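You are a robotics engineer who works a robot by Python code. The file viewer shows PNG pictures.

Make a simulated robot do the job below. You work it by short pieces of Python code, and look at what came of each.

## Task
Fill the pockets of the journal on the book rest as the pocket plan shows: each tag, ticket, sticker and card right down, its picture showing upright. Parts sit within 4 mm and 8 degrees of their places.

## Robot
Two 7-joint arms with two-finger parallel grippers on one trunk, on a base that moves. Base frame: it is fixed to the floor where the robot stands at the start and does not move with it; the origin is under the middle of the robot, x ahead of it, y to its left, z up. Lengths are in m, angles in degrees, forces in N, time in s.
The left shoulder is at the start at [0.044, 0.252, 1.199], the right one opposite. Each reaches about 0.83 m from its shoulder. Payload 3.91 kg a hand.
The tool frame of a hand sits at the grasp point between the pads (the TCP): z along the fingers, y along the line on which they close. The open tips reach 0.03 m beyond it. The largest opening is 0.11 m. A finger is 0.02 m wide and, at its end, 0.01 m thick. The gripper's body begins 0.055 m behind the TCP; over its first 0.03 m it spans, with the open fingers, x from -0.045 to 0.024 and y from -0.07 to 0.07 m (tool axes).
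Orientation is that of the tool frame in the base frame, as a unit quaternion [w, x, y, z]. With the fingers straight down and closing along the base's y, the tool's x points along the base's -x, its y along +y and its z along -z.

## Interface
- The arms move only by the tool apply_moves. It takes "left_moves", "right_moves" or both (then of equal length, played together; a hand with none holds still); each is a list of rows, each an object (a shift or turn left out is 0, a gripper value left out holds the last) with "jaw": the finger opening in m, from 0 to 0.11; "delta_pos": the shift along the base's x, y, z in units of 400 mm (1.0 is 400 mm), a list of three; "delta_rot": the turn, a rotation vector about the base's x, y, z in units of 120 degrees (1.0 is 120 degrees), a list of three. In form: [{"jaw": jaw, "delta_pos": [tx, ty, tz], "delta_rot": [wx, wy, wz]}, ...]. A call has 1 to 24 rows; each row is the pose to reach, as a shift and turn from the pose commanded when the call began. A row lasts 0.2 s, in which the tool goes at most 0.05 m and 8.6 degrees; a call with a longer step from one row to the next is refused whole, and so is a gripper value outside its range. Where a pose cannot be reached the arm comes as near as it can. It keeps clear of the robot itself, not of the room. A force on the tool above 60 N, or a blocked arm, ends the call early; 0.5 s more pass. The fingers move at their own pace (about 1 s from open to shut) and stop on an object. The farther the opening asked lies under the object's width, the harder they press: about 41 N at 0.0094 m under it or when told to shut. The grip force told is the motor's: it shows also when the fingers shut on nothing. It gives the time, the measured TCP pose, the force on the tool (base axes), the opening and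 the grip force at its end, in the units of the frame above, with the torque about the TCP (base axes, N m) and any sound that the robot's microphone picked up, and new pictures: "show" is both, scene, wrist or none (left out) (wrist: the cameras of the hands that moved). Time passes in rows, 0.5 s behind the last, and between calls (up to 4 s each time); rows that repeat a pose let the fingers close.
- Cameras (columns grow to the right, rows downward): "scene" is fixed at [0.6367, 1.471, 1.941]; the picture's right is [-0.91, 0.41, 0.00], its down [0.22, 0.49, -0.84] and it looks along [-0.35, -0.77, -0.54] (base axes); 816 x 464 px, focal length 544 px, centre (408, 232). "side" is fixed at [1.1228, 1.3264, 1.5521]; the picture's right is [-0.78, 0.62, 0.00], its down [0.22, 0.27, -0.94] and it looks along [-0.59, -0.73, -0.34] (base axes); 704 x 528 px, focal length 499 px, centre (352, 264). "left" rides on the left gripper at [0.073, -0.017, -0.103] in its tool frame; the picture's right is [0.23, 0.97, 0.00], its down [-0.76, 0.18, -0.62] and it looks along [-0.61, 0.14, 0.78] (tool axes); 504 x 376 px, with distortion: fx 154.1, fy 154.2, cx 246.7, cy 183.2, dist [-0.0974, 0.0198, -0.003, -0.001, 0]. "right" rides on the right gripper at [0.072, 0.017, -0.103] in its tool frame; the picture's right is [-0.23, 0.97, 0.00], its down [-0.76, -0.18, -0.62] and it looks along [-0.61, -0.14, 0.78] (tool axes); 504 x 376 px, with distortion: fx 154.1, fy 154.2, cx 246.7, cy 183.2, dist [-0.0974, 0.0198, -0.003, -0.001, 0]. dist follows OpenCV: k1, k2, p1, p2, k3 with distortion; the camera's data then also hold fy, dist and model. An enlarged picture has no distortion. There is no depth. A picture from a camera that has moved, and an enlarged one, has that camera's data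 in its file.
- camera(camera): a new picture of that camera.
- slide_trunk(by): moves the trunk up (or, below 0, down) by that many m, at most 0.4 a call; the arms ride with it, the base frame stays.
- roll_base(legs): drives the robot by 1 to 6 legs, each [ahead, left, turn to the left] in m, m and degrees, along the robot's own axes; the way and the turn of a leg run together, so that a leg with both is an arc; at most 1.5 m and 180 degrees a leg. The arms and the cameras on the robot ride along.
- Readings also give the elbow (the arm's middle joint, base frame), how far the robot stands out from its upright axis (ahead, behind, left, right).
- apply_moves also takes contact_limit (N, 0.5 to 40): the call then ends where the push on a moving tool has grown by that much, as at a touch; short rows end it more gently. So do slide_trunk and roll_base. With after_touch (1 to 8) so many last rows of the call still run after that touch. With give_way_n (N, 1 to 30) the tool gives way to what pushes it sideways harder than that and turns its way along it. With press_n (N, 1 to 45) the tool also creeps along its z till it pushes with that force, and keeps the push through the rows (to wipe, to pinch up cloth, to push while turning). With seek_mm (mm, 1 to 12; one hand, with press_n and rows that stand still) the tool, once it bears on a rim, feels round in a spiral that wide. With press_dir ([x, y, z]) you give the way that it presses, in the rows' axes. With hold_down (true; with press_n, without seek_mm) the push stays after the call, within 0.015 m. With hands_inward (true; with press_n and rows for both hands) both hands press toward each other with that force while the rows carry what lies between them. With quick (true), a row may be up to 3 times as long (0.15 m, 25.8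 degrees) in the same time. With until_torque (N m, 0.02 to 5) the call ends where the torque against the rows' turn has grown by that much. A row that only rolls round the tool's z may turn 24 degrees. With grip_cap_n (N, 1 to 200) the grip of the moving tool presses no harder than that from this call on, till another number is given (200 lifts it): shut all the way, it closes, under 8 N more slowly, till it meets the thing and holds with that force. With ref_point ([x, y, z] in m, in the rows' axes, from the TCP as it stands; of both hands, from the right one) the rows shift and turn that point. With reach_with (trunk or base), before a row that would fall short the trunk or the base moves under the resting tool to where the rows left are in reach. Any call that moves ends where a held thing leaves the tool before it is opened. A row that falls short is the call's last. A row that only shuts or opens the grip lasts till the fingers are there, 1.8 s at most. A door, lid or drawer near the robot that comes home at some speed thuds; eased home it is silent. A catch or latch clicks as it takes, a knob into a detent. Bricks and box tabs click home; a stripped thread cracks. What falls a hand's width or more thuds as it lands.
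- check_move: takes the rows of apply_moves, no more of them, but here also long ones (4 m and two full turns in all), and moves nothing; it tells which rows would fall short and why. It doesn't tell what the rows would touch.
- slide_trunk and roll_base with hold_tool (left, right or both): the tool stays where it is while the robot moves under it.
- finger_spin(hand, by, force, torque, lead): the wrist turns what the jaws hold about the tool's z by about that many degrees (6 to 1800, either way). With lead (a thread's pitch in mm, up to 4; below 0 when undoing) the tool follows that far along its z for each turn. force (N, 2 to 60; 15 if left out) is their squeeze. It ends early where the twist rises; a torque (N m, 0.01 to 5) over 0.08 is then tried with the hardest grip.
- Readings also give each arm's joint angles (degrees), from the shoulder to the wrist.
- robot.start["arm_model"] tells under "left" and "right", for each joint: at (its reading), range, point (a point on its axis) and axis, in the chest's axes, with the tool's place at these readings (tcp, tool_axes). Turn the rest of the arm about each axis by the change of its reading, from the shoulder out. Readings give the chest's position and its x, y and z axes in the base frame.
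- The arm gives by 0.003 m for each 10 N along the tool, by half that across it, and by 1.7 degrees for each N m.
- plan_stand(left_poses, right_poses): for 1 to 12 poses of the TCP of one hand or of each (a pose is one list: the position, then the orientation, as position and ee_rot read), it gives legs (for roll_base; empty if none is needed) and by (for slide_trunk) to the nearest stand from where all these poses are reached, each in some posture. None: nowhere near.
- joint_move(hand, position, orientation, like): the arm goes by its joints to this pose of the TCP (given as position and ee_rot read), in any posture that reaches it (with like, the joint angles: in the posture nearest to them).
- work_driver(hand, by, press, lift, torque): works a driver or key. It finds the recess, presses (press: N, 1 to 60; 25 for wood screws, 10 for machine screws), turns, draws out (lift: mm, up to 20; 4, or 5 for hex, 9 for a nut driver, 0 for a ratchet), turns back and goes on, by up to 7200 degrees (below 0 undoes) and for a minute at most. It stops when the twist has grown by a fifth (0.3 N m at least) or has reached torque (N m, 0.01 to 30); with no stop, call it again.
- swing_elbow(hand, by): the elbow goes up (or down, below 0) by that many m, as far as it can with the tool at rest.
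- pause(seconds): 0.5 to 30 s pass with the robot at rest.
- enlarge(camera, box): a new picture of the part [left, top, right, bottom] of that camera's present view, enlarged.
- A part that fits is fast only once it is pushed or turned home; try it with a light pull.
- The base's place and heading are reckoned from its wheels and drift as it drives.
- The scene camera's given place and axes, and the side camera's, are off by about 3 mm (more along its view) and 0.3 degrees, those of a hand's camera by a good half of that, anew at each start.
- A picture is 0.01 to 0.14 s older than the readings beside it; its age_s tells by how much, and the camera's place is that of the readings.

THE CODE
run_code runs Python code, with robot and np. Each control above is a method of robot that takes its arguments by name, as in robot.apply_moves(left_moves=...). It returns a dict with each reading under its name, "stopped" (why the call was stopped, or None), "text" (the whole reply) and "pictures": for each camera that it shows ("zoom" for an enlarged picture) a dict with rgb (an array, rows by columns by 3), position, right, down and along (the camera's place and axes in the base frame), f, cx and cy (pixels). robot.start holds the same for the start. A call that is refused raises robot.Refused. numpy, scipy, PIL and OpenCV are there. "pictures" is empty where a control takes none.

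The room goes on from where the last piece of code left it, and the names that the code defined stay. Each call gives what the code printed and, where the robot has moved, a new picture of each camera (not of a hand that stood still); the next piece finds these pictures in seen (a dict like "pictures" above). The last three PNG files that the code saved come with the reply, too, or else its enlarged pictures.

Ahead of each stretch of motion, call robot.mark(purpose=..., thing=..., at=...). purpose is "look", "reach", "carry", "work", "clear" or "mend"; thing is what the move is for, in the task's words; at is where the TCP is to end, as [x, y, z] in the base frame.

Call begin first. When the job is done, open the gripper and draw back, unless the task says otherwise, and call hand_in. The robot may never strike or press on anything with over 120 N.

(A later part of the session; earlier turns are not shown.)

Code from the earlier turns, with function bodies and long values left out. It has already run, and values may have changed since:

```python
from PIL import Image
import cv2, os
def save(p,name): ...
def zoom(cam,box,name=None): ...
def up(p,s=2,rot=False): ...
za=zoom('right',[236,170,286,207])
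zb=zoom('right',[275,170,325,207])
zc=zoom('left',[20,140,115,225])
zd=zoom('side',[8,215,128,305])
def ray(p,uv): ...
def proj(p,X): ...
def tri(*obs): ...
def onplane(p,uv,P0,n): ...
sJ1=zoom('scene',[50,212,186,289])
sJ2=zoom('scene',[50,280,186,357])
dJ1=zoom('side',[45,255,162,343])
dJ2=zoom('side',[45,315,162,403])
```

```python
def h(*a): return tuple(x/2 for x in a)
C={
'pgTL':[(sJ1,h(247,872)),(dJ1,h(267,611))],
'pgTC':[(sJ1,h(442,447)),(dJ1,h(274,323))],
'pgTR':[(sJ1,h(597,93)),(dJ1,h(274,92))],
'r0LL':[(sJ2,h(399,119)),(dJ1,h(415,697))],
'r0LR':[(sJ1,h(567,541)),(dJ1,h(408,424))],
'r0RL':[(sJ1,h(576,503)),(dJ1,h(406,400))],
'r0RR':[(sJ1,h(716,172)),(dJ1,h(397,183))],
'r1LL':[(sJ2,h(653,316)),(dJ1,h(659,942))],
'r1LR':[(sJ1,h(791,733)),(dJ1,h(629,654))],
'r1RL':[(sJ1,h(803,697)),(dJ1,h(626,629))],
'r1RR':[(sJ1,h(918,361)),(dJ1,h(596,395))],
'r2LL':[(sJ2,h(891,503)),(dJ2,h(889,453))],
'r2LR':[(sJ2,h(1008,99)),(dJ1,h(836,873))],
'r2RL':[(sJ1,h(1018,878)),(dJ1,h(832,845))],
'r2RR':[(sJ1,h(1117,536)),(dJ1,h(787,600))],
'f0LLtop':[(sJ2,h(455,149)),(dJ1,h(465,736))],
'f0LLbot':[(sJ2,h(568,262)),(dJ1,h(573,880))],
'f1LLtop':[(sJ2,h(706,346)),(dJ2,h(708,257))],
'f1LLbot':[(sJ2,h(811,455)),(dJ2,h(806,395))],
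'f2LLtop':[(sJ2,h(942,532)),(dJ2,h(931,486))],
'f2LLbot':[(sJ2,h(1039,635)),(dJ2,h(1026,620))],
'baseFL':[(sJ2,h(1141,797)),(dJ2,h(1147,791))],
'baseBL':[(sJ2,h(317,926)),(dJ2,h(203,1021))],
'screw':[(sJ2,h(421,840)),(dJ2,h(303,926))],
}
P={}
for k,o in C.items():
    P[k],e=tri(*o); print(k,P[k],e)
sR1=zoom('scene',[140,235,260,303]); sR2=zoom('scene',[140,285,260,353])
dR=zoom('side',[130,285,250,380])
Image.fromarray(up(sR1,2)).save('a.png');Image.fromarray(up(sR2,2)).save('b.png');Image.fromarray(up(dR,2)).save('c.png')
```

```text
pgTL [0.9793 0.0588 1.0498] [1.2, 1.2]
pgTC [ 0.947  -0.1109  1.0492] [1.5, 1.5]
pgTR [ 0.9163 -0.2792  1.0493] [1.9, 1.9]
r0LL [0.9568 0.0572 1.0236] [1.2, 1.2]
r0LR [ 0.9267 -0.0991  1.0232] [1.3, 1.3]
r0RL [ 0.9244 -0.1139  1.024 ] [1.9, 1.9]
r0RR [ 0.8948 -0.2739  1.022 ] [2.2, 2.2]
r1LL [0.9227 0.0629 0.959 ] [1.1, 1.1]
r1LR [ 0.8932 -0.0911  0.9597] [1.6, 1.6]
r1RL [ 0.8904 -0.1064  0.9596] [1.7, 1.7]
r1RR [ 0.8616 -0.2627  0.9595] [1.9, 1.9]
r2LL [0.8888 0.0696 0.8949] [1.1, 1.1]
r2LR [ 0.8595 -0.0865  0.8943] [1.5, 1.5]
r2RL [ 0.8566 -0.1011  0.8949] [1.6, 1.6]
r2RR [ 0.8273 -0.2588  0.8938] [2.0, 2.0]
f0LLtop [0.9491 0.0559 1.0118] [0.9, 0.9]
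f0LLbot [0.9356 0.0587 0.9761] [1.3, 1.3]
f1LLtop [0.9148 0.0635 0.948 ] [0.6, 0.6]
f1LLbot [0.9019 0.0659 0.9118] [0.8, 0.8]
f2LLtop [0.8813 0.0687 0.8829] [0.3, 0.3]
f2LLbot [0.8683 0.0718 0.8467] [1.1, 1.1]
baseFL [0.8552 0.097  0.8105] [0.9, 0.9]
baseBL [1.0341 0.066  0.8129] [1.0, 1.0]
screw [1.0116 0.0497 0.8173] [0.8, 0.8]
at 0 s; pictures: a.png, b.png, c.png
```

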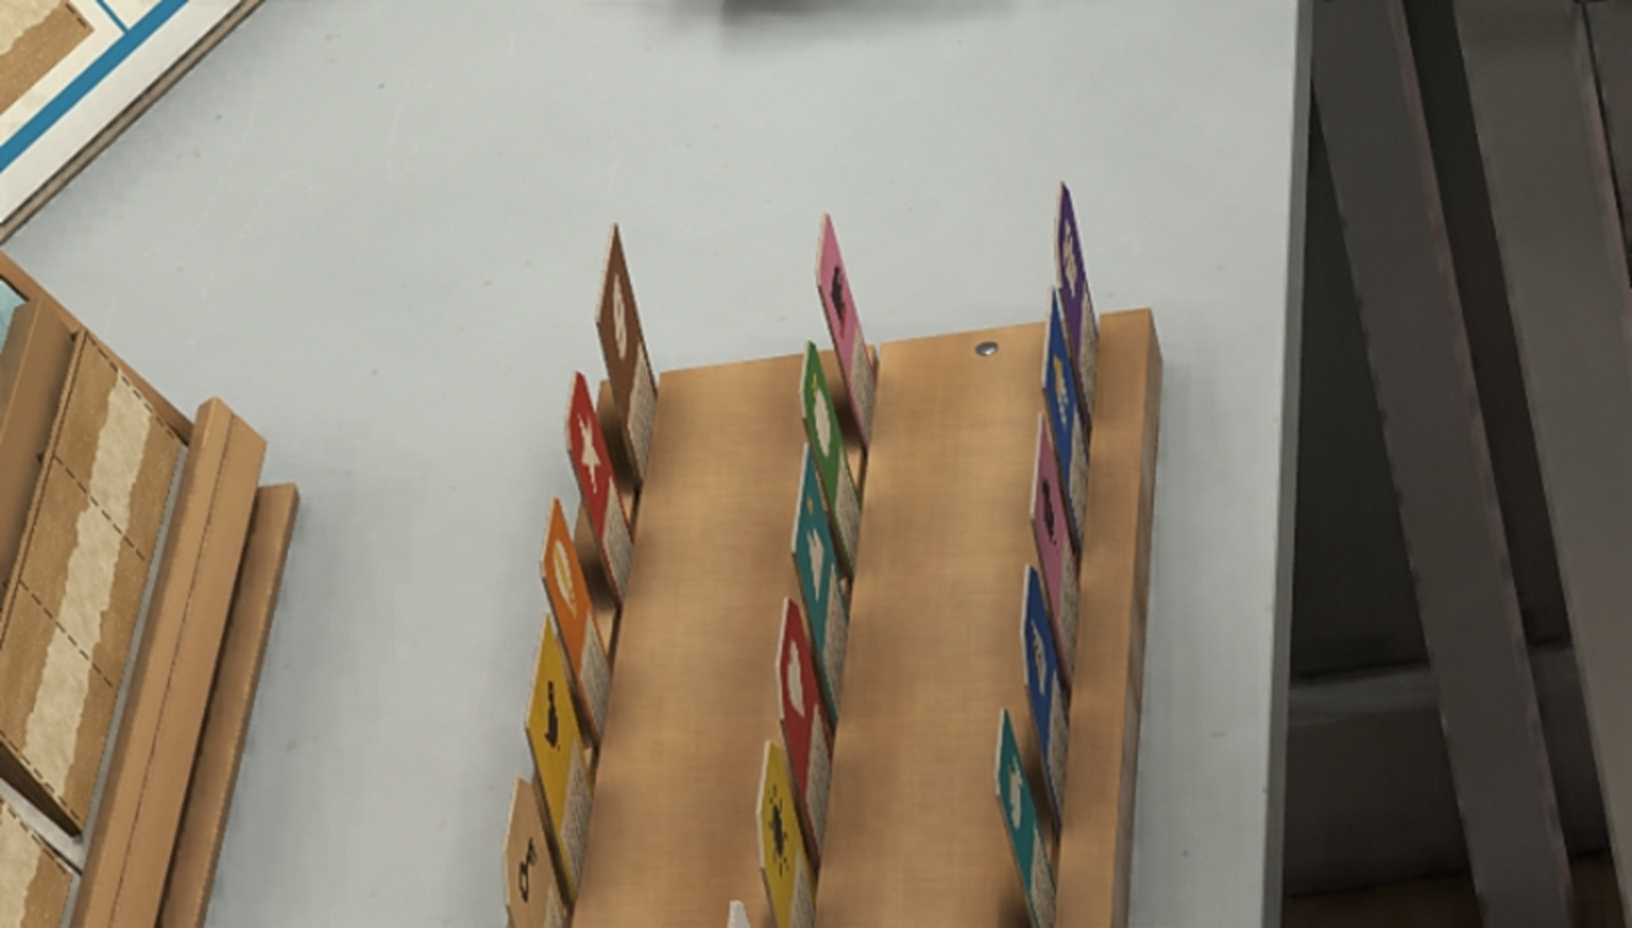

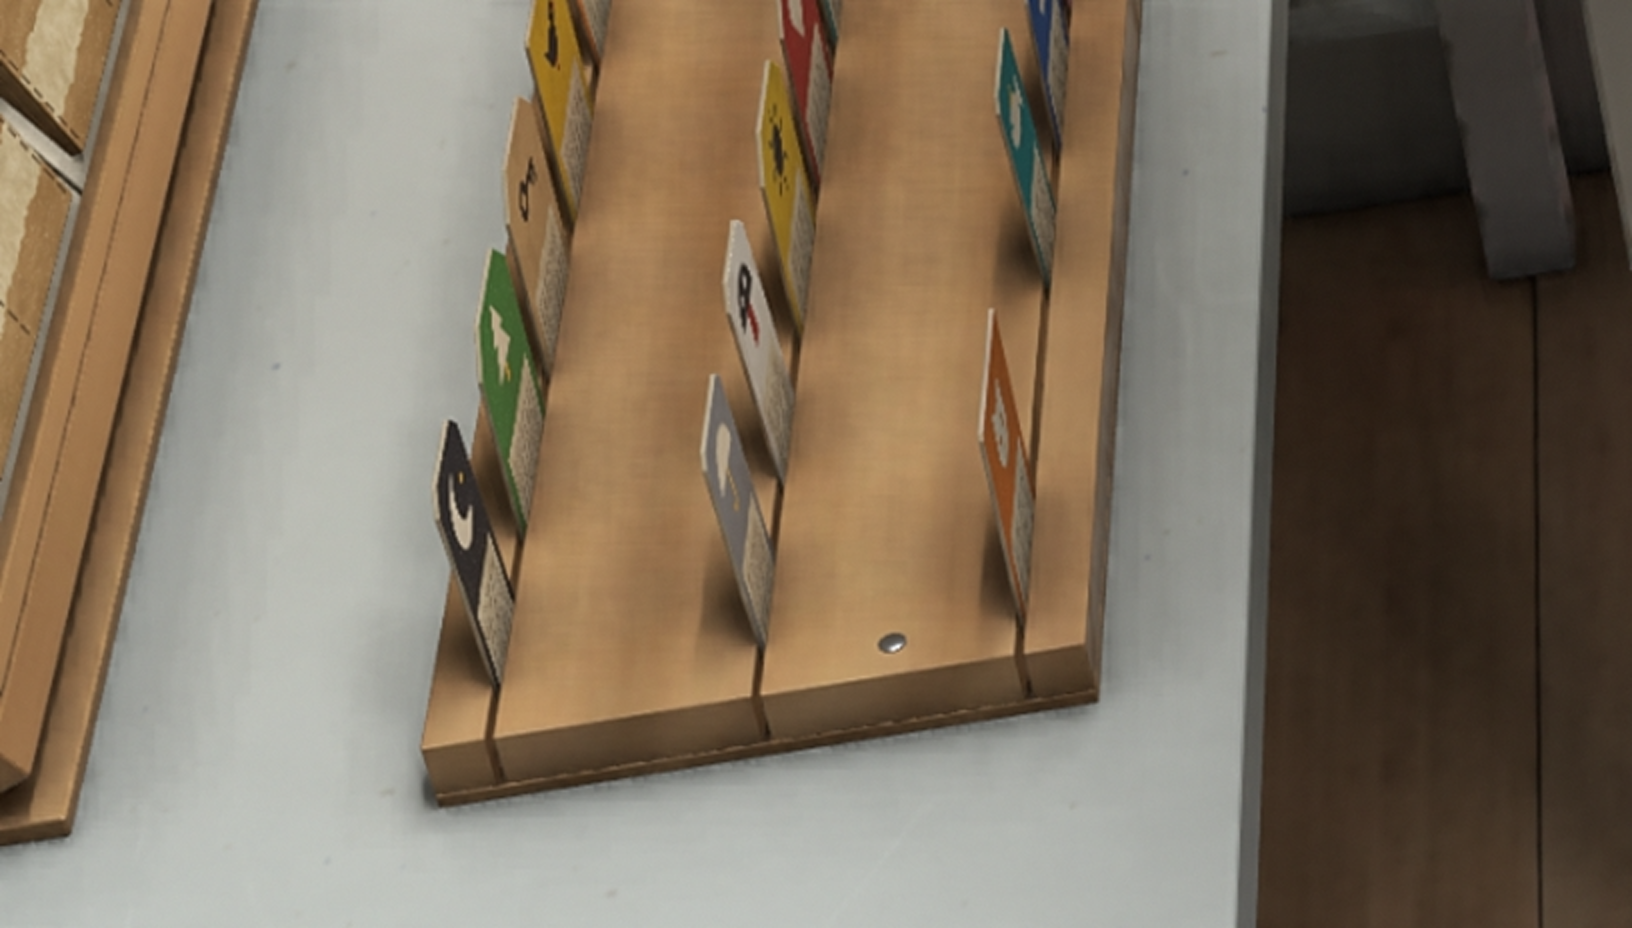

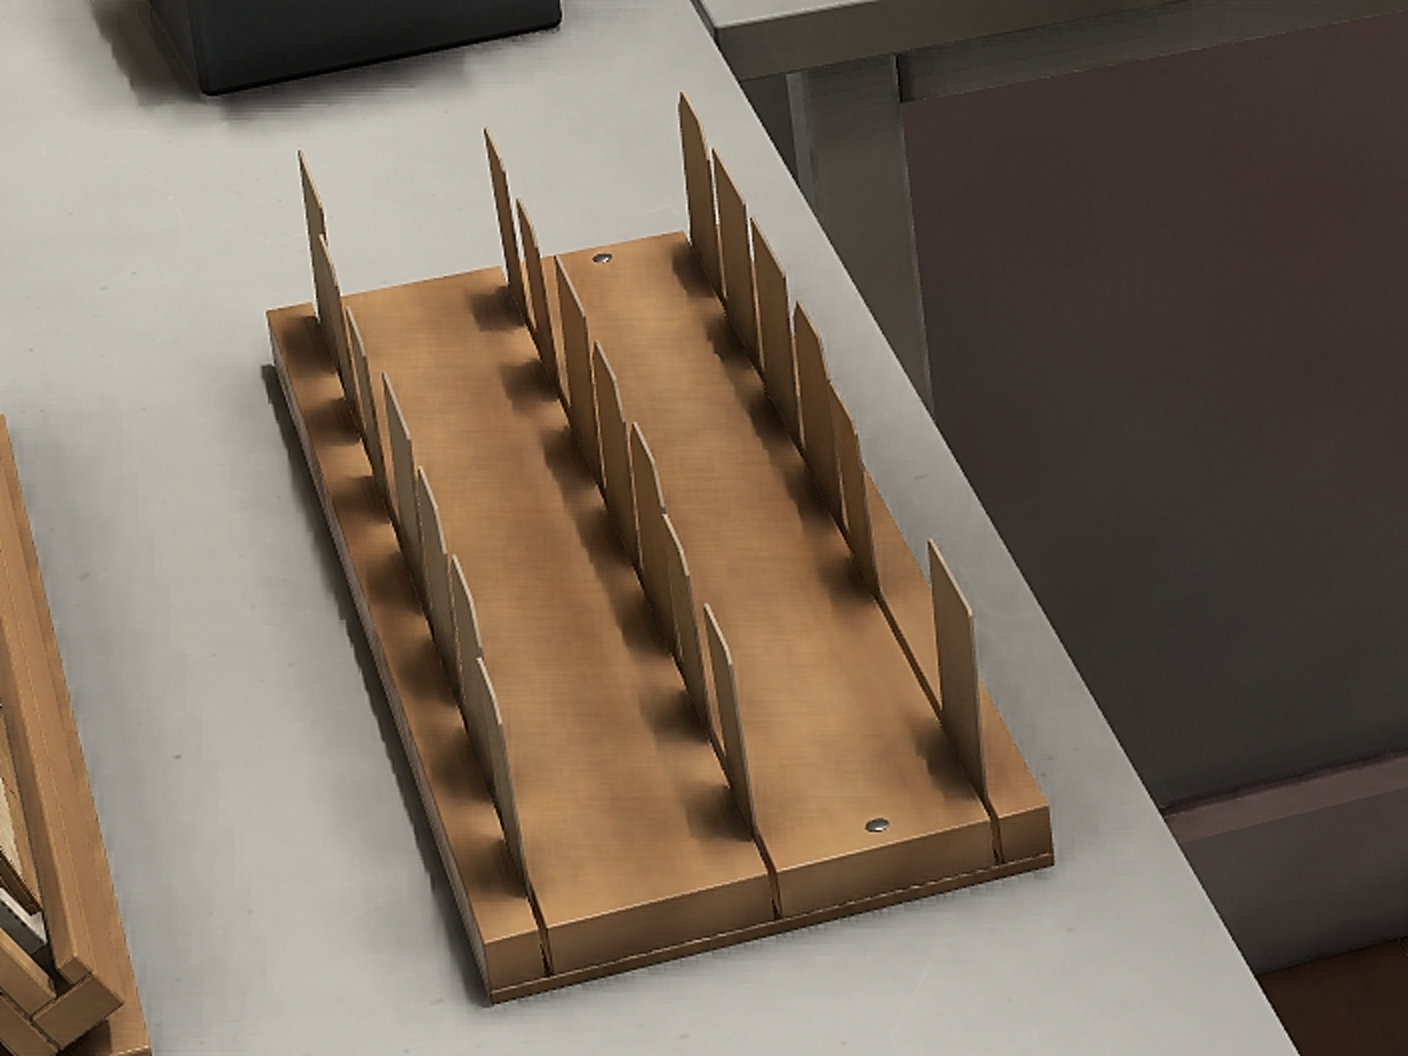

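```python
C2={
'rkBL':[(sR2,h(422,749)),(dR,h(484,942))],
'rkBLb':[(sR2,h(439,806)),(dR,h(493,1003))],
'rkFL':[(sR2,h(1086,644)),(dR,h(1048,807))],
'rkFLb':[(sR2,h(1098,702)),(dR,h(1054,865))],
'rkBR':[(sR1,h(601,381)),(dR,h(267,311))],
'scrL':[(sR2,h(892,643)),(dR,h(877,826))],
'scrR':[(sR1,h(986,349)),(dR,h(602,259))],
's0t':[(sR2,h(490,739)),(dR,h(543,930))],
's0b':[(sR2,h(502,781)),(dR,h(549,975))],
's1t':[(sR2,h(757,696)),(dR,h(772,874))],
's1b':[(sR2,h(767,738)),(dR,h(777,918))],
's2t':[(sR2,h(1020,655)),(dR,h(994,820))],
's2b':[(sR2,h(1029,695)),(dR,h(999,864))],
'catTL':[(sR2,h(981,441)),(dR,h(971,613))],
'catTR':[(sR2,h(991,310)),(dR,h(930,539))],
'catBL':[(sR2,h(1023,623)),(dR,h(984,797))],
'leafTR':[(sR1,h(615,224)),(dR,h(300,151))],
'leafTL':[(sR1,h(598,321)),(dR,h(323,209))],
}
for k,o in C2.items():
    P[k],e=tri(*o); print(k,P[k],e)
lA=zoom('left',[112,80,182,140]); lB=zoom('left',[180,112,250,172]); 
rA=zoom('right',[236,165,296,210])
Image.fromarray(up(lA,3)).save('a.png');Image.fromarray(up(lB,3)).save('b.png');Image.fromarray(up(rA,3)).save('c.png')
```

```text
rkBL [0.7823 0.12   0.8269] [0.6, 0.6]
rkBLb [0.7824 0.12   0.8102] [0.8, 0.8]
rkFL [0.6481 0.1426 0.8248] [0.7, 0.7]
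rkFLb [0.6485 0.1436 0.8087] [0.7, 0.7]
rkBR [ 0.7098 -0.2667  0.8278] [1.8, 1.8]
scrL [0.6864 0.127  0.8265] [0.8, 0.8]
scrR [ 0.6175 -0.2413  0.8272] [1.9, 1.9]
s0t [0.7689 0.1218 0.826 ] [0.7, 0.7]
s0b [0.769  0.1217 0.8135] [0.9, 0.9]
s1t [0.7152 0.1308 0.8254] [0.7, 0.7]
s1b [0.7155 0.1311 0.8133] [0.9, 0.9]
s2t [0.6616 0.1408 0.8253] [0.7, 0.7]
s2b [0.6617 0.1405 0.8129] [1.1, 1.1]
catTL [0.6588 0.1332 0.8795] [0.6, 0.6]
catTR [0.6509 0.0901 0.8797] [0.9, 0.9]
catBL [0.6598 0.1316 0.8266] [0.3, 0.3]
leafTR [ 0.6966 -0.2552  0.8803] [1.7, 1.7]
leafTL [ 0.7045 -0.2127  0.8794] [2.1, 2.1]
at 0 s; pictures: a.png, b.png, c.png
```

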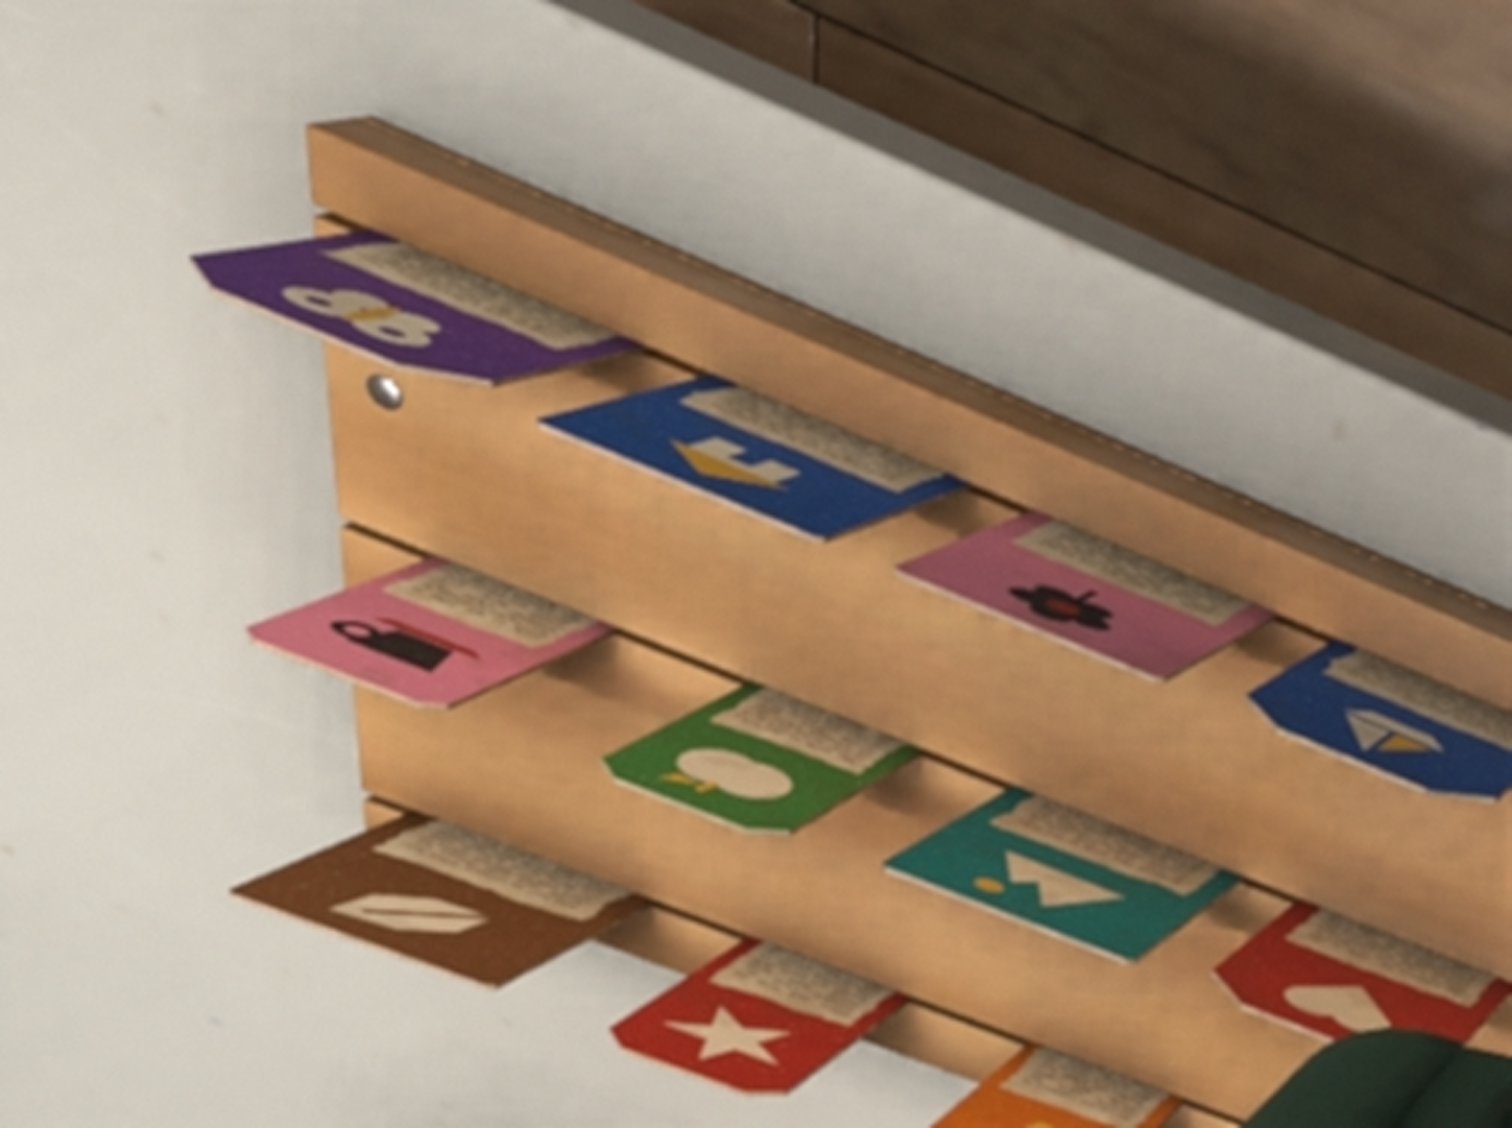

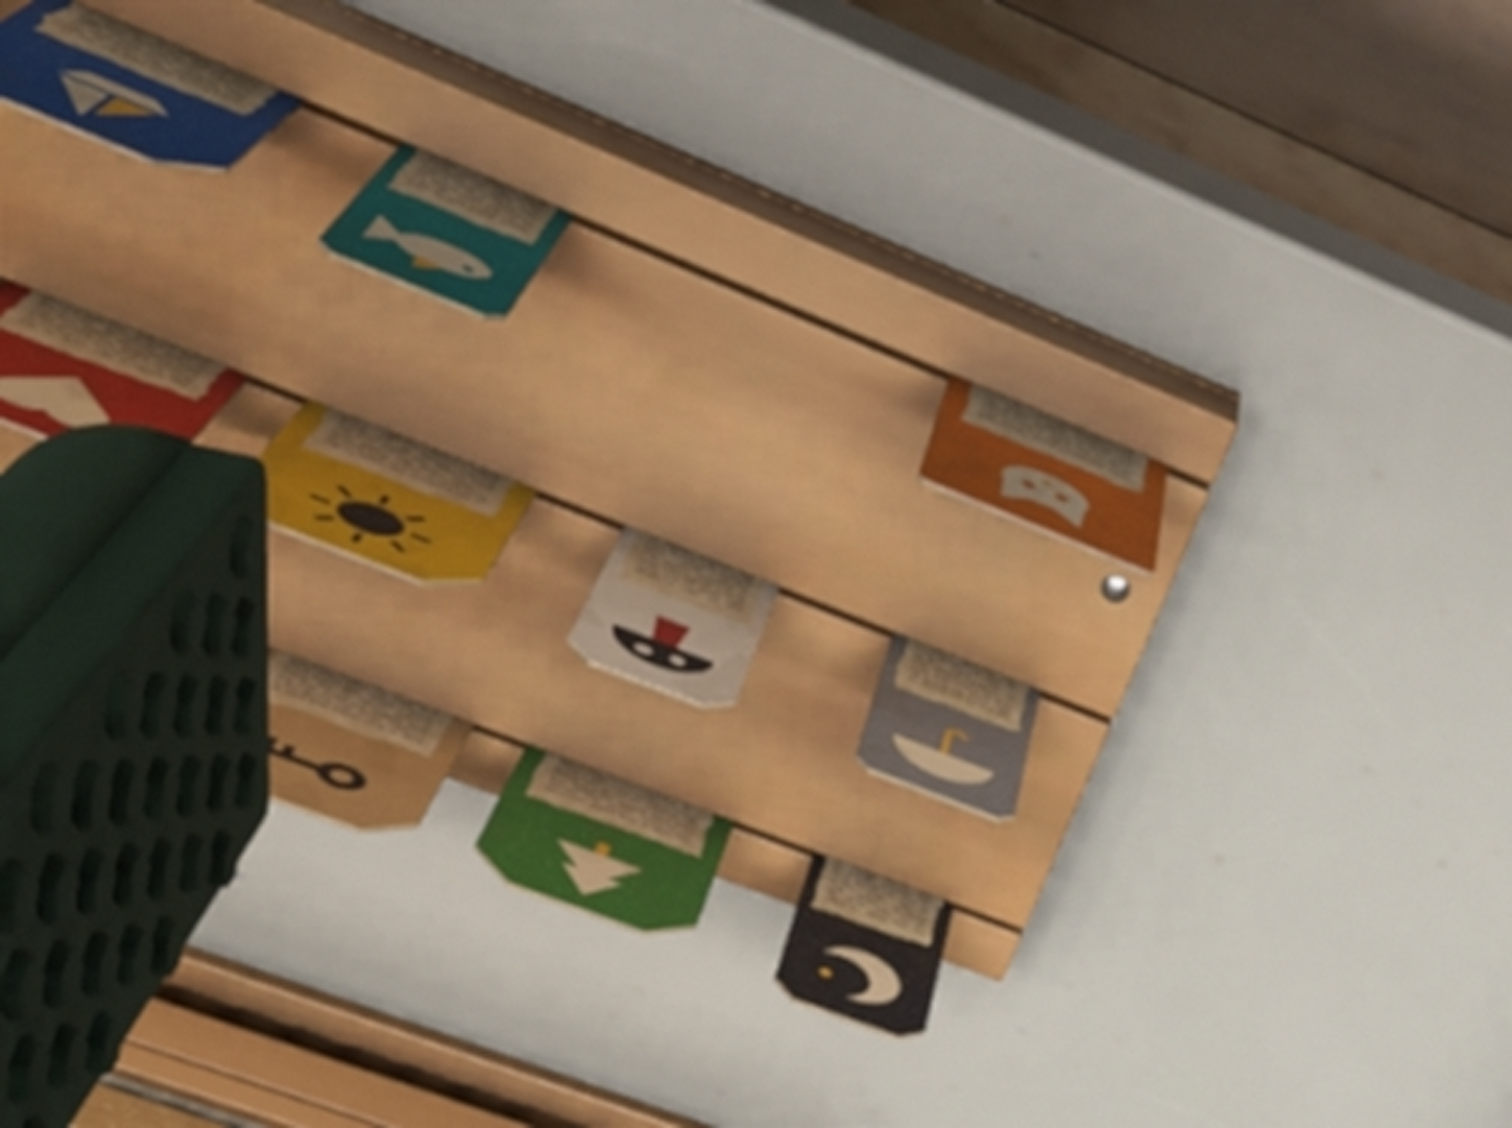

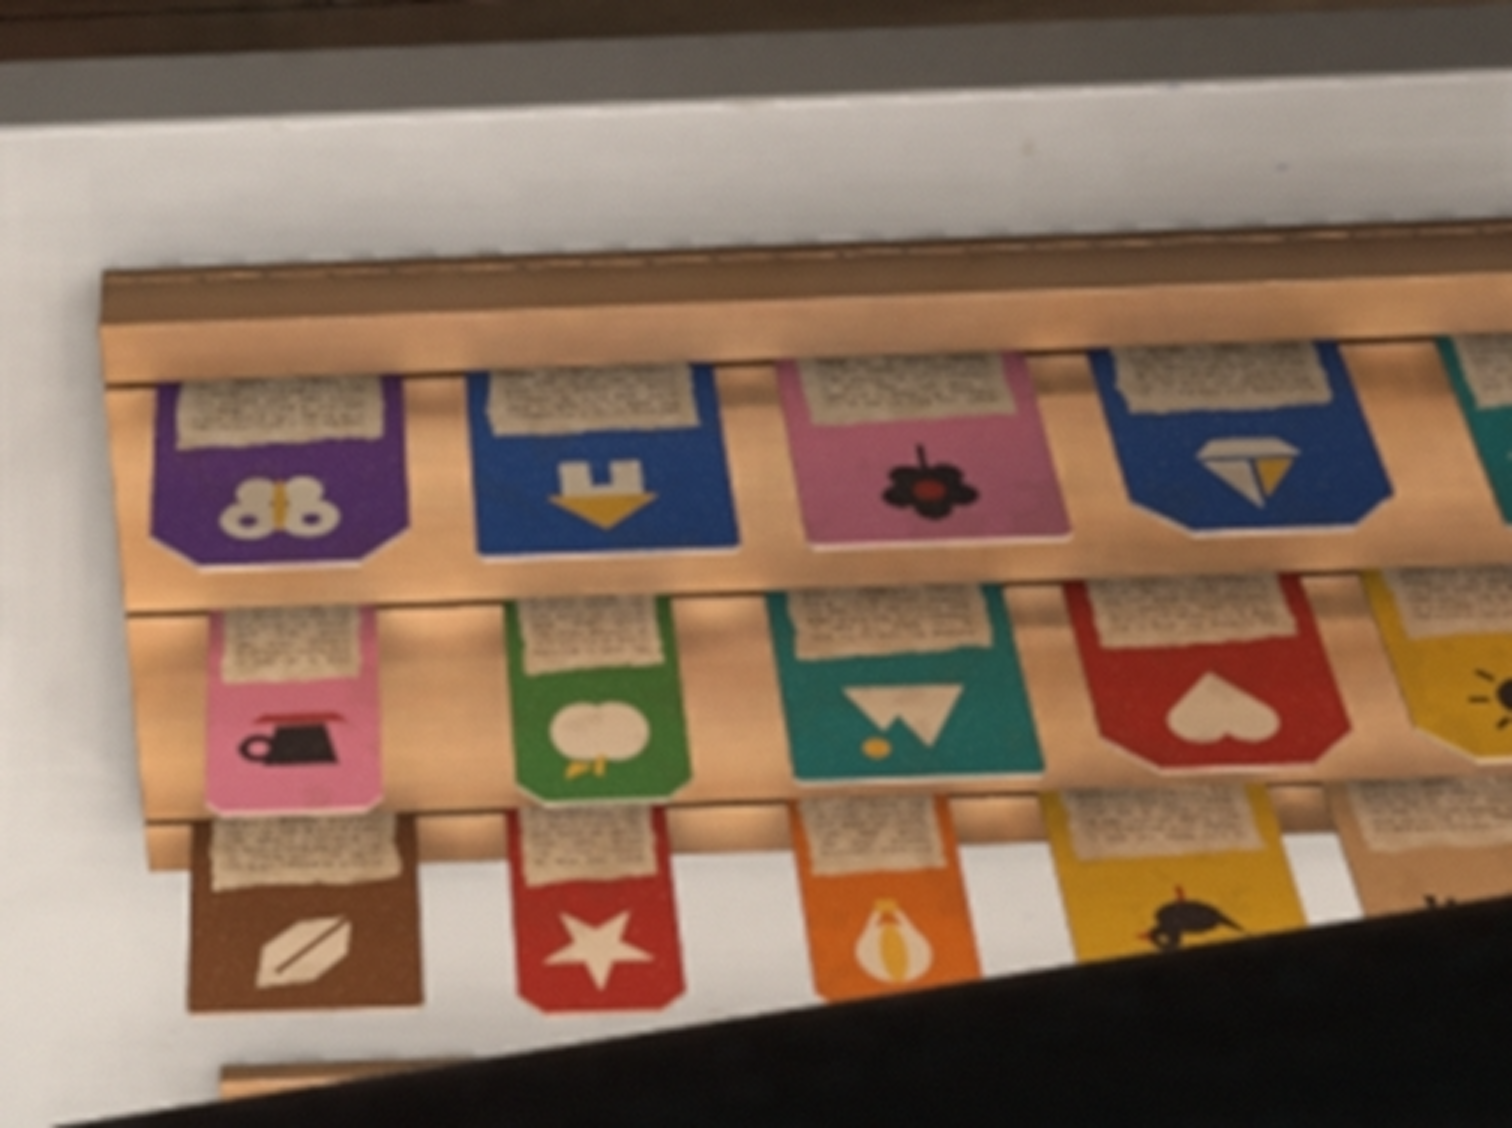

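```python
g1=zoom('scene',[190,105,326,225]); g2=zoom('side',[190,100,330,225]); g3=zoom('side',[205,155,295,222])
Image.fromarray(up(g1,2)).save('a.png');Image.fromarray(up(g2,2)).save('b.png');Image.fromarray(up(g3,2)).save('c.png')
```

```text
at 0 s; pictures: a.png, b.png, c.png
```

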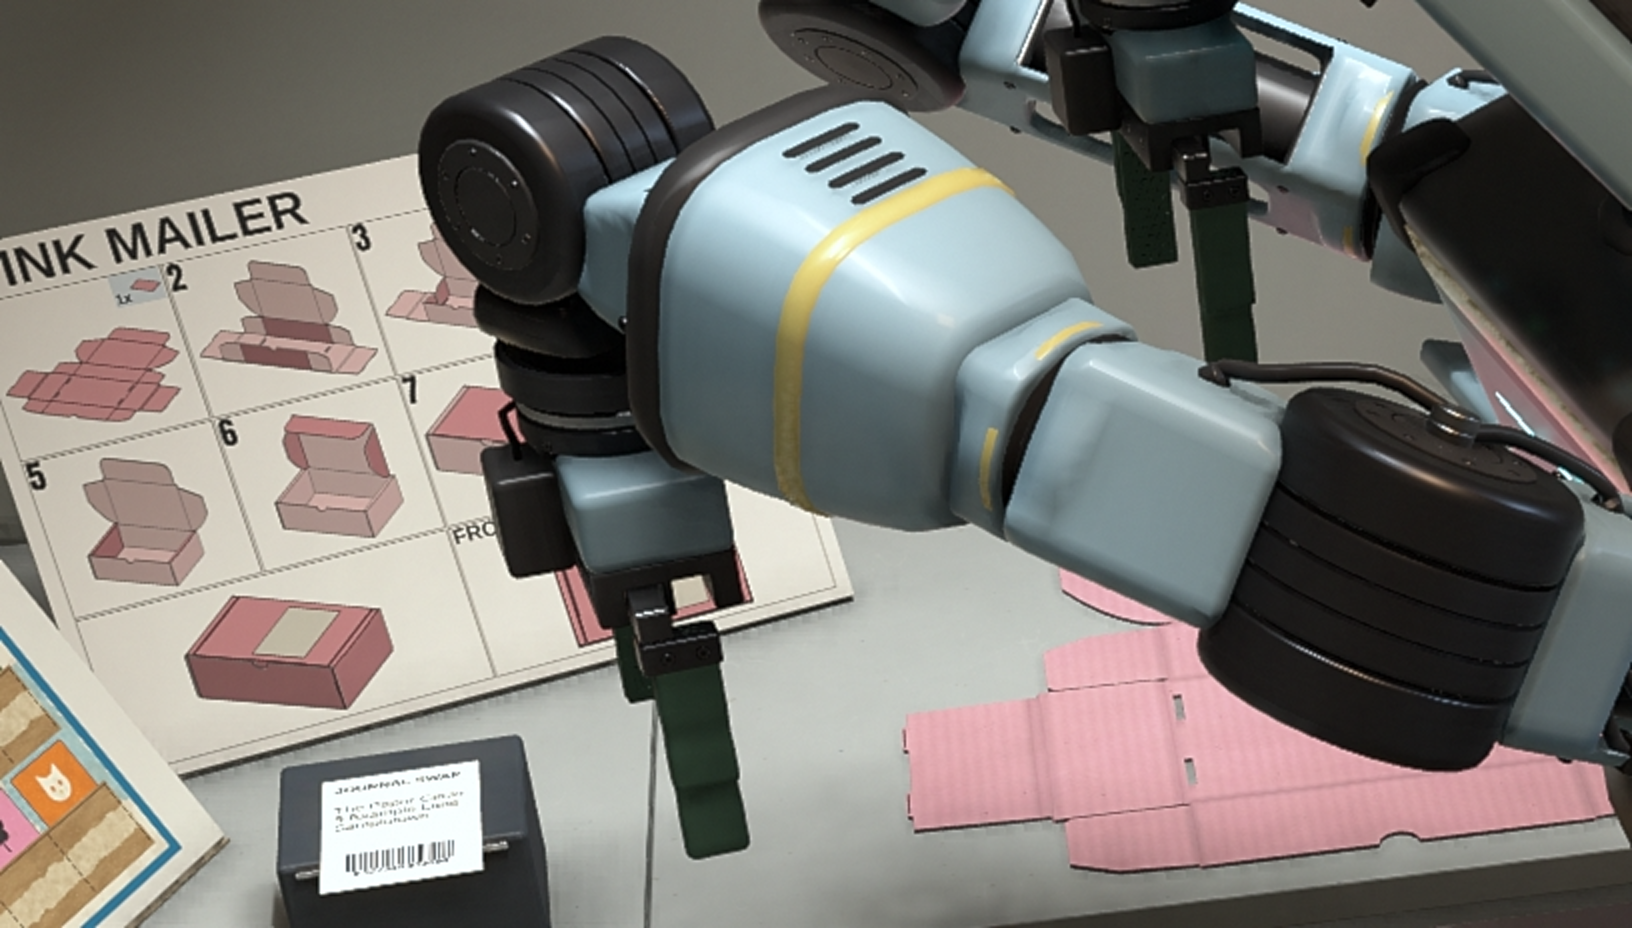

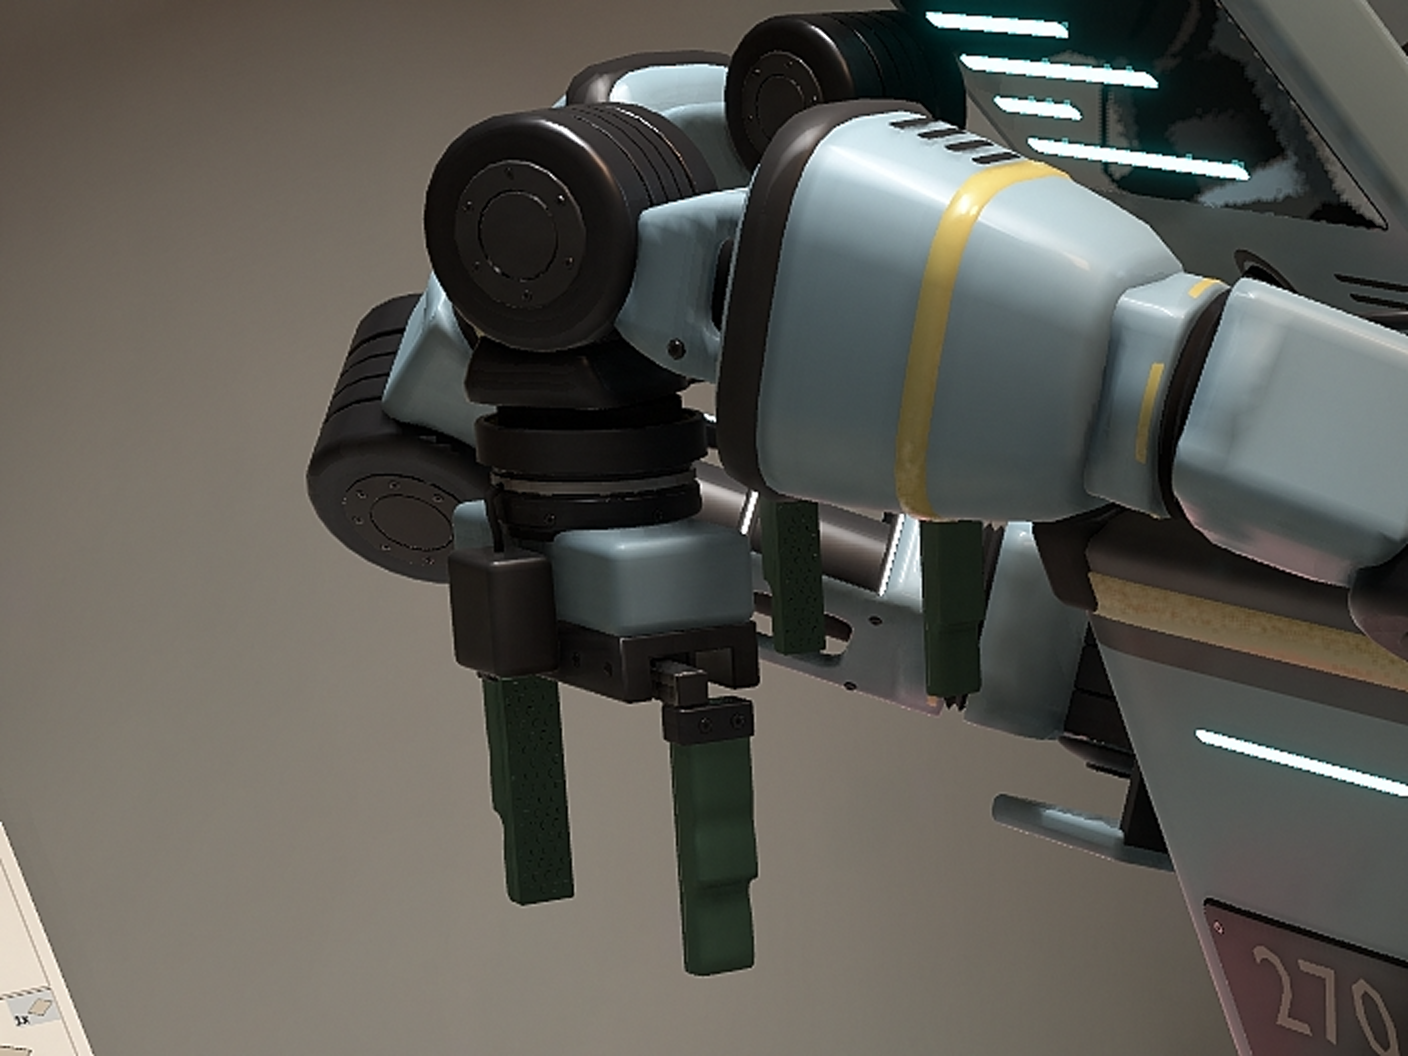

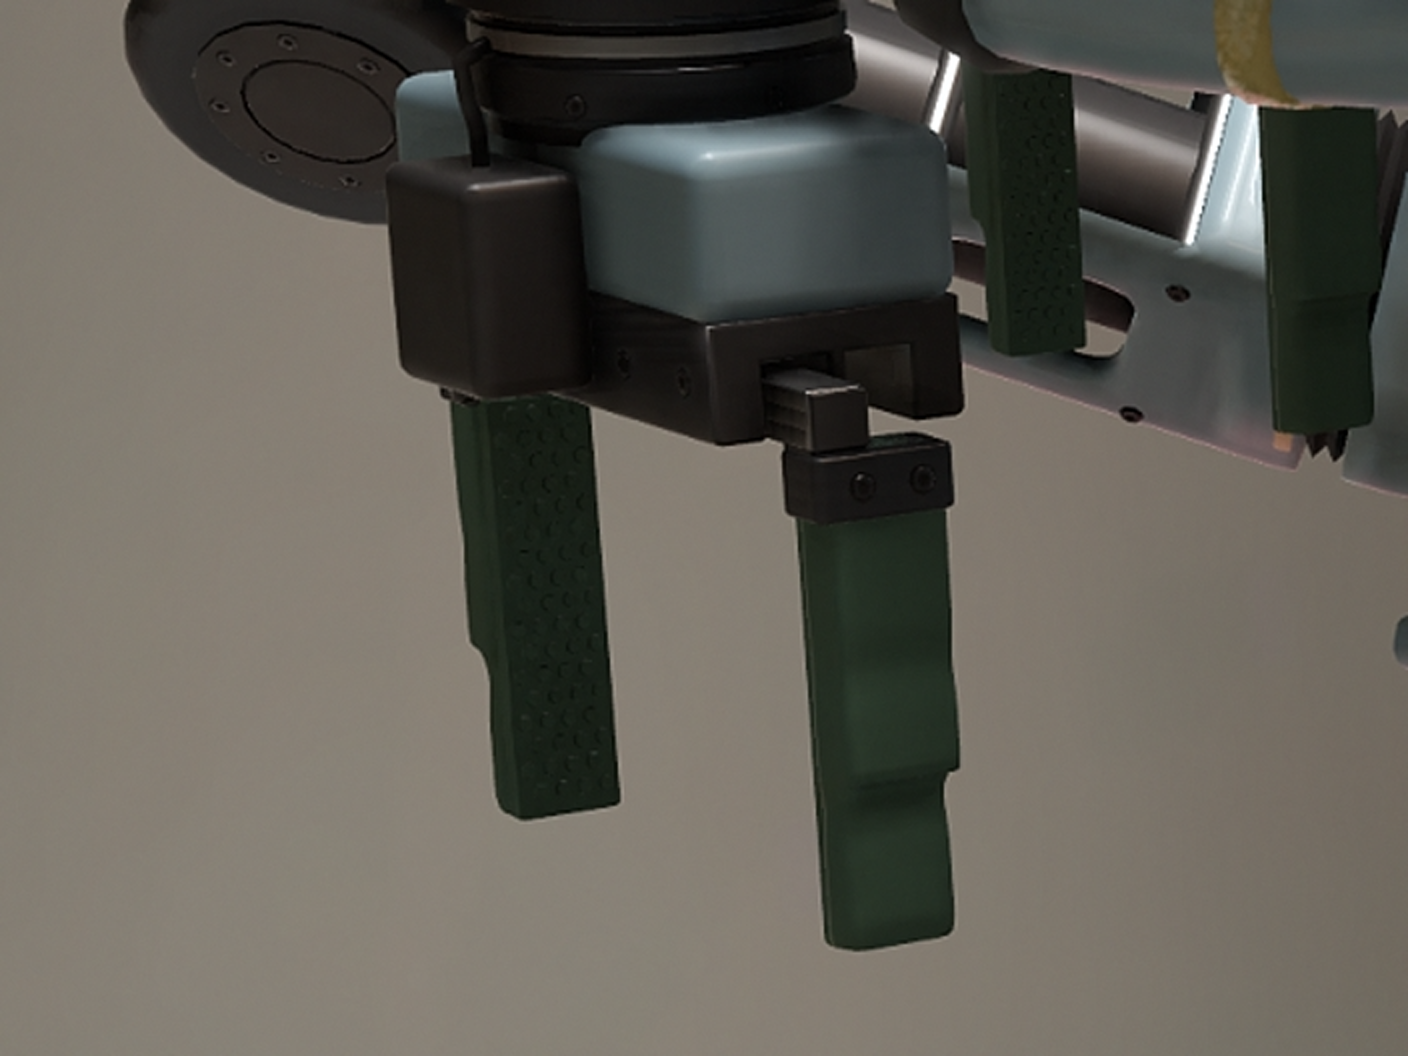

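```python
from scipy.optimize import least_squares
from scipy.spatial.transform import Rotation as Rot
def t3(*a): return tuple(x/3 for x in a)
C.update(C2)
C['scrR']+= [(lA,t3(385,391))]; C['scrL']+=[(lB,t3(1115,587))]
C['leafTR']+=[(lA,t3(230,890)),(rA,t3(189,1011))]; C['leafTL']+=[(lA,t3(496,988)),(rA,t3(424,1004))]
C['catTL']+=[(lB,t3(1153,573))]; C['catTR']+=[(lB,t3(919,476))]; C['catBL']+=[(lB,t3(1167,465))]
C['rkBL']+=[(lB,t3(1001,981))]; C['rkFL']+=[(lB,t3(1238,423))]; C['rkFLb']+=[(lB,t3(1241,391))]
C['rkBR']+=[(rA,t3(150,870))]
C['rkFR']=[(sR1,h(1149,308)),(lA,t3(307,126)),(rA,t3(100,324))]
C['s0t']+=[(lB,t3(1020,931))];C['s1t']+=[(lB,t3(1109,719))];C['s2t']+=[(lB,t3(1205,486))]
C['s2R']=[(lA,t3(315,212)),(rA,t3(107,387))]
C['s1R']=[(lA,t3(344,526)),(rA,t3(127,614)),(sR1,h(879,345))]
C['s0R']=[(lA,t3(365,796)),(rA,t3(146,823))]
def camname(p):
    for k,q in robot.start['pictures'].items():
        if np.allclose(q['position'],p['position']): return k
cams=['scene','side','left','right']
keys=list(C); X0=np.array([tri(*C[k])[0] for k in keys])
def corr(p,x):
    R=Rot.from_rotvec(x[3:6]).as_matrix(); q=dict(p); q['position']=p['position']+x[:3]
    for a in('right','down','along'): q[a]=R@p[a]
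    return q
def res(x):
    cp={c:x[6*i:6*i+6] for i,c in enumerate(cams)}; X=x[24:].reshape(-1,3); r=[]
    for k,Xk in zip(keys,X):
        for p,uv in C[k]: r+=list((proj(corr(p,cp[camname(p)]),Xk)[0]-uv)/0.8)
    for c in cams:
        s=1 if c in('scene','side') else 0.6
        r+=list(cp[c][:3]/(0.003*s))+list(cp[c][3:]/np.radians(0.3*s*0.7))
    return np.array(r)
sol=least_squares(res,np.r_[np.zeros(24),X0.ravel()],x_scale=0.001)
print('rms',np.sqrt(np.mean(sol.fun**2)))
CC={c:sol.x[6*i:6*i+6] for i,c in enumerate(cams)}
for c in cams: print(c,CC[c][:3]*1000,np.degrees(CC[c][3:]))
P=dict(zip(keys,sol.x[24:].reshape(-1,3)))
d=P['rkBL']-P['rkBR']; d2=P['scrL']-P['scrR']; d3=P['pgTL']-P['pgTR'];d4=P['r2LL']-P['r2RR']
for v in(d,d2,d3,d4): print(np.degrees(np.arctan2(-v[0],v[1])),np.linalg.norm(v))
yaw=np.arctan2(-d2[0],d2[1]); Rt=Rot.from_rotvec([0,0,yaw]).as_matrix()
for k in keys: print(k,P[k],Rt.T@P[k])
```

```text
rms 0.4524351274388329
scene [-1.1259 -2.4245  2.1645] [ 0.0105  0.0112 -0.2159]
side [-0.651   1.4181 -1.4116] [-0.1659 -0.0122  0.0093]
left [2.62   0.1054 0.6106] [-0.0771 -0.066   0.0822]
right [-1.9803  0.257  -0.8817] [ 0.0416  0.096  -0.0472]
-10.719028309075286 0.39855198952954124
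-10.697627507877215 0.3797557713045914
-10.646192100623106 0.3479430852991264
-10.689481313621755 0.3384305260178068
pgTL [0.9763 0.0416 1.0442] [0.9516 0.2221 1.0442]
pgTC [ 0.9434 -0.1301  1.0438] [0.9512 0.0472 1.0438]
pgTR [ 0.912  -0.3004  1.044 ] [ 0.952  -0.1258  1.044 ]
r0LL [0.9536 0.0401 1.0178] [0.9296 0.2164 1.0178]
r0LR [ 0.9229 -0.1182  1.0175] [0.9288 0.0552 1.0175]
r0RL [ 0.9205 -0.1328  1.0184] [0.9292 0.0404 1.0184]
r0RR [ 0.8903 -0.2948  1.0165] [ 0.9296 -0.1244  1.0165]
r1LL [0.9191 0.0458 0.9523] [0.8947 0.2156 0.9523]
r1LR [ 0.889  -0.1099  0.9532] [0.894  0.057  0.9532]
r1RL [ 0.8862 -0.1254  0.9532] [0.8941 0.0413 0.9532]
r1RR [ 0.8568 -0.2837  0.9531] [ 0.8946 -0.1198  0.9531]
r2LL [0.8849 0.0527 0.8875] [0.8598 0.216  0.8875]
r2LR [ 0.855  -0.1054  0.887 ] [0.8597 0.0552 0.887 ]
r2RL [ 0.852  -0.1201  0.8877] [0.8595 0.0401 0.8877]
r2RR [ 0.8221 -0.2799  0.8867] [ 0.8598 -0.1224  0.8867]
f0LLtop [0.9458 0.0386 1.0058] [0.9222 0.2135 1.0058]
f0LLbot [0.9322 0.0416 0.9697] [0.9083 0.214  0.9697]
f1LLtop [0.9111 0.0462 0.9412] [0.8867 0.2146 0.9412]
f1LLbot [0.8981 0.0488 0.9046] [0.8734 0.2146 0.9046]
f2LLtop [0.8773 0.0514 0.8753] [0.8525 0.2134 0.8753]
f2LLbot [0.8642 0.0548 0.8388] [0.839  0.2143 0.8388]
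baseFL [0.851  0.0803 0.8021] [0.8213 0.2369 0.8021]
baseBL [1.032  0.0468 0.8034] [1.0053 0.2375 0.8034]
screw [1.0092 0.0304 0.8079] [0.986  0.2172 0.8079]
rkBL [0.7774 0.1043 0.8192] [0.7445 0.2468 0.8192]
rkBLb [0.7775 0.1044 0.8023] [0.7446 0.2469 0.8023]
rkFL [0.6422 0.1297 0.8186] [0.6069 0.2467 0.8186]
rkFLb [0.6424 0.1298 0.8016] [0.6071 0.2467 0.8016]
rkBR [ 0.7033 -0.2873  0.82  ] [ 0.7444 -0.1517  0.82  ]
scrL [0.6806 0.1125 0.8193] [0.6479 0.2369 0.8193]
scrR [ 0.6101 -0.2606  0.8199] [ 0.6479 -0.1429  0.8199]
s0t [0.7639 0.1065 0.8185] [0.7308 0.2465 0.8185]
s0b [0.764  0.1063 0.8058] [0.731  0.2462 0.8058]
s1t [0.7098 0.1165 0.8184] [0.6758 0.2462 0.8184]
s1b [0.71   0.1163 0.8058] [0.6761 0.246  0.8058]
s2t [0.6558 0.1264 0.8181] [0.6209 0.2459 0.8181]
s2b [0.6558 0.1263 0.8057] [0.6209 0.2458 0.8057]
catTL [0.6527 0.1183 0.8725] [0.6194 0.2374 0.8725]
catTR [0.6445 0.0745 0.8726] [0.6194 0.1929 0.8726]
catBL [0.6536 0.1178 0.8197] [0.6204 0.237  0.8197]
leafTR [ 0.6898 -0.2754  0.8732] [ 0.7289 -0.1425  0.8732]
leafTL [ 0.6982 -0.2318  0.8728] [ 0.729  -0.0981  0.8728]
rkFR [ 0.5686 -0.2622  0.8201] [ 0.6074 -0.1521  0.8201]
s2R [ 0.5822 -0.2644  0.8206] [ 0.6211 -0.1518  0.8206]
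s1R [ 0.6359 -0.2743  0.8201] [ 0.6758 -0.1515  0.8201]
s0R [ 0.6896 -0.2845  0.8205] [ 0.7304 -0.1516  0.8205]
at 0 s; pictures: none, as the robot has not moved
```

```python
S0=corr(robot.start['pictures']['scene'],CC['scene']); D0=corr(robot.start['pictures']['side'],CC['side'])
for nm,uv in dict(edge1=(236,230),edge2=(229,455),t2a=(239,230),t2b=(360,214),prn=(221,229),planBR=(182,214)).items():
    X=onplane(S0,uv,[0,0,0.801],np.array([0,0,1.])); print(nm,X,Rt.T@X)
for nm,uv in dict(t2a=(193,287),t2b=(333,262)).items():
    X=onplane(D0,uv,[0,0,0.801],np.array([0,0,1.])); print(nm,X,Rt.T@X)
for nm,uv in dict(leg=(277,365),f1=(367,390),f2=(388,432),f3=(436,425),chair=(506,325)).items():
    X=onplane(S0,uv,[0,0,0.0],np.array([0,0,1.])); print(nm,X,Rt.T@X)
def Rtool(beta,Rt_=None):
    # beta: lean of the fingers from straight down toward the journal, deg
    Rt_=Rt if Rt_ is None else Rt_
    b=np.radians(beta); z=np.array([np.sin(b),0,-np.cos(b)]); y=np.array([0,1.,0]); x=np.cross(y,z)
    return Rt_@np.stack([x,y,z],1)
def quat(R):
    q=Rot.from_matrix(R).as_quat(); return [q[3],q[0],q[1],q[2]]
def Rq(q): return Rot.from_quat([q[1],q[2],q[3],q[0]]).as_matrix()
poses=[]
for a,l,z,b in [(0.621,0.215,0.86,40),(0.621,-0.12,0.86,40),(0.731,0.215,0.86,40),(0.731,-0.12,0.86,40),(0.945,0.19,1.07,20),(0.945,-0.095,1.07,20),(0.865,0.19,0.90,20),(0.865,-0.095,0.90,20)]:
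    R=Rtool(b); p=Rt@np.array([a,l,z])-0.025*R[:,2]; poses.append([float(v) for v in list(p)+quat(R)])
print(robot.plan_stand(left_poses=poses)); print(robot.plan_stand(right_poses=poses))
g=zoom('side',[300,200,450,500],'a.png'); g=zoom('scene',[220,150,520,460],'b.png')
```

```text
edge1 [ 0.4966 -0.4665  0.801 ] [ 0.5745 -0.3662  0.801 ]
edge2 [0.6858 0.554  0.801 ] [0.5711 0.6717 0.801 ]
t2a [ 0.4858 -0.4616  0.801 ] [ 0.563  -0.3634  0.801 ]
t2b [ 0.0085 -0.3805  0.801 ] [ 0.079  -0.3723  0.801 ]
prn [ 0.5492 -0.4988  0.801 ] [ 0.6323 -0.3881  0.801 ]
planBR [ 0.6782 -0.6862  0.801 ] [ 0.7938 -0.5484  0.801 ]
t2a [ 0.4875 -0.4632  0.801 ] [ 0.565  -0.3646  0.801 ]
t2b [-0.1079 -0.3517  0.801 ] [-0.0408 -0.3656  0.801 ]
leg [ 0.4308 -0.4952  0.    ] [ 0.5152 -0.4067  0.    ]
f1 [ 0.0919 -0.1709  0.    ] [ 0.122  -0.1509  0.    ]
f2 [0.0926 0.0787 0.    ] [0.0763 0.0945 0.    ]
f3 [-0.1079  0.1313  0.    ] [-0.1304  0.109   0.    ]
chair [-0.729  -0.2771  0.    ] [-0.6649 -0.4076  0.    ]
{'stopped': None, 'text': 'legs: [[0.225, -0.225, 0.0], [0.0, 0.0, -30.0]]\nby: 0.0', 'legs': [[0.225, -0.225, 0.0], [0.0, 0.0, -30.0]], 'by': 0.0, 'pictures': {}}
{'stopped': None, 'text': 'legs: [[0.3, 0.225, 0.0]]\nby: 0.0', 'legs': [[0.3, 0.225, 0.0]], 'by': 0.0, 'pictures': {}}
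at 0 s; pictures: scene, side, a.png, b.png
```

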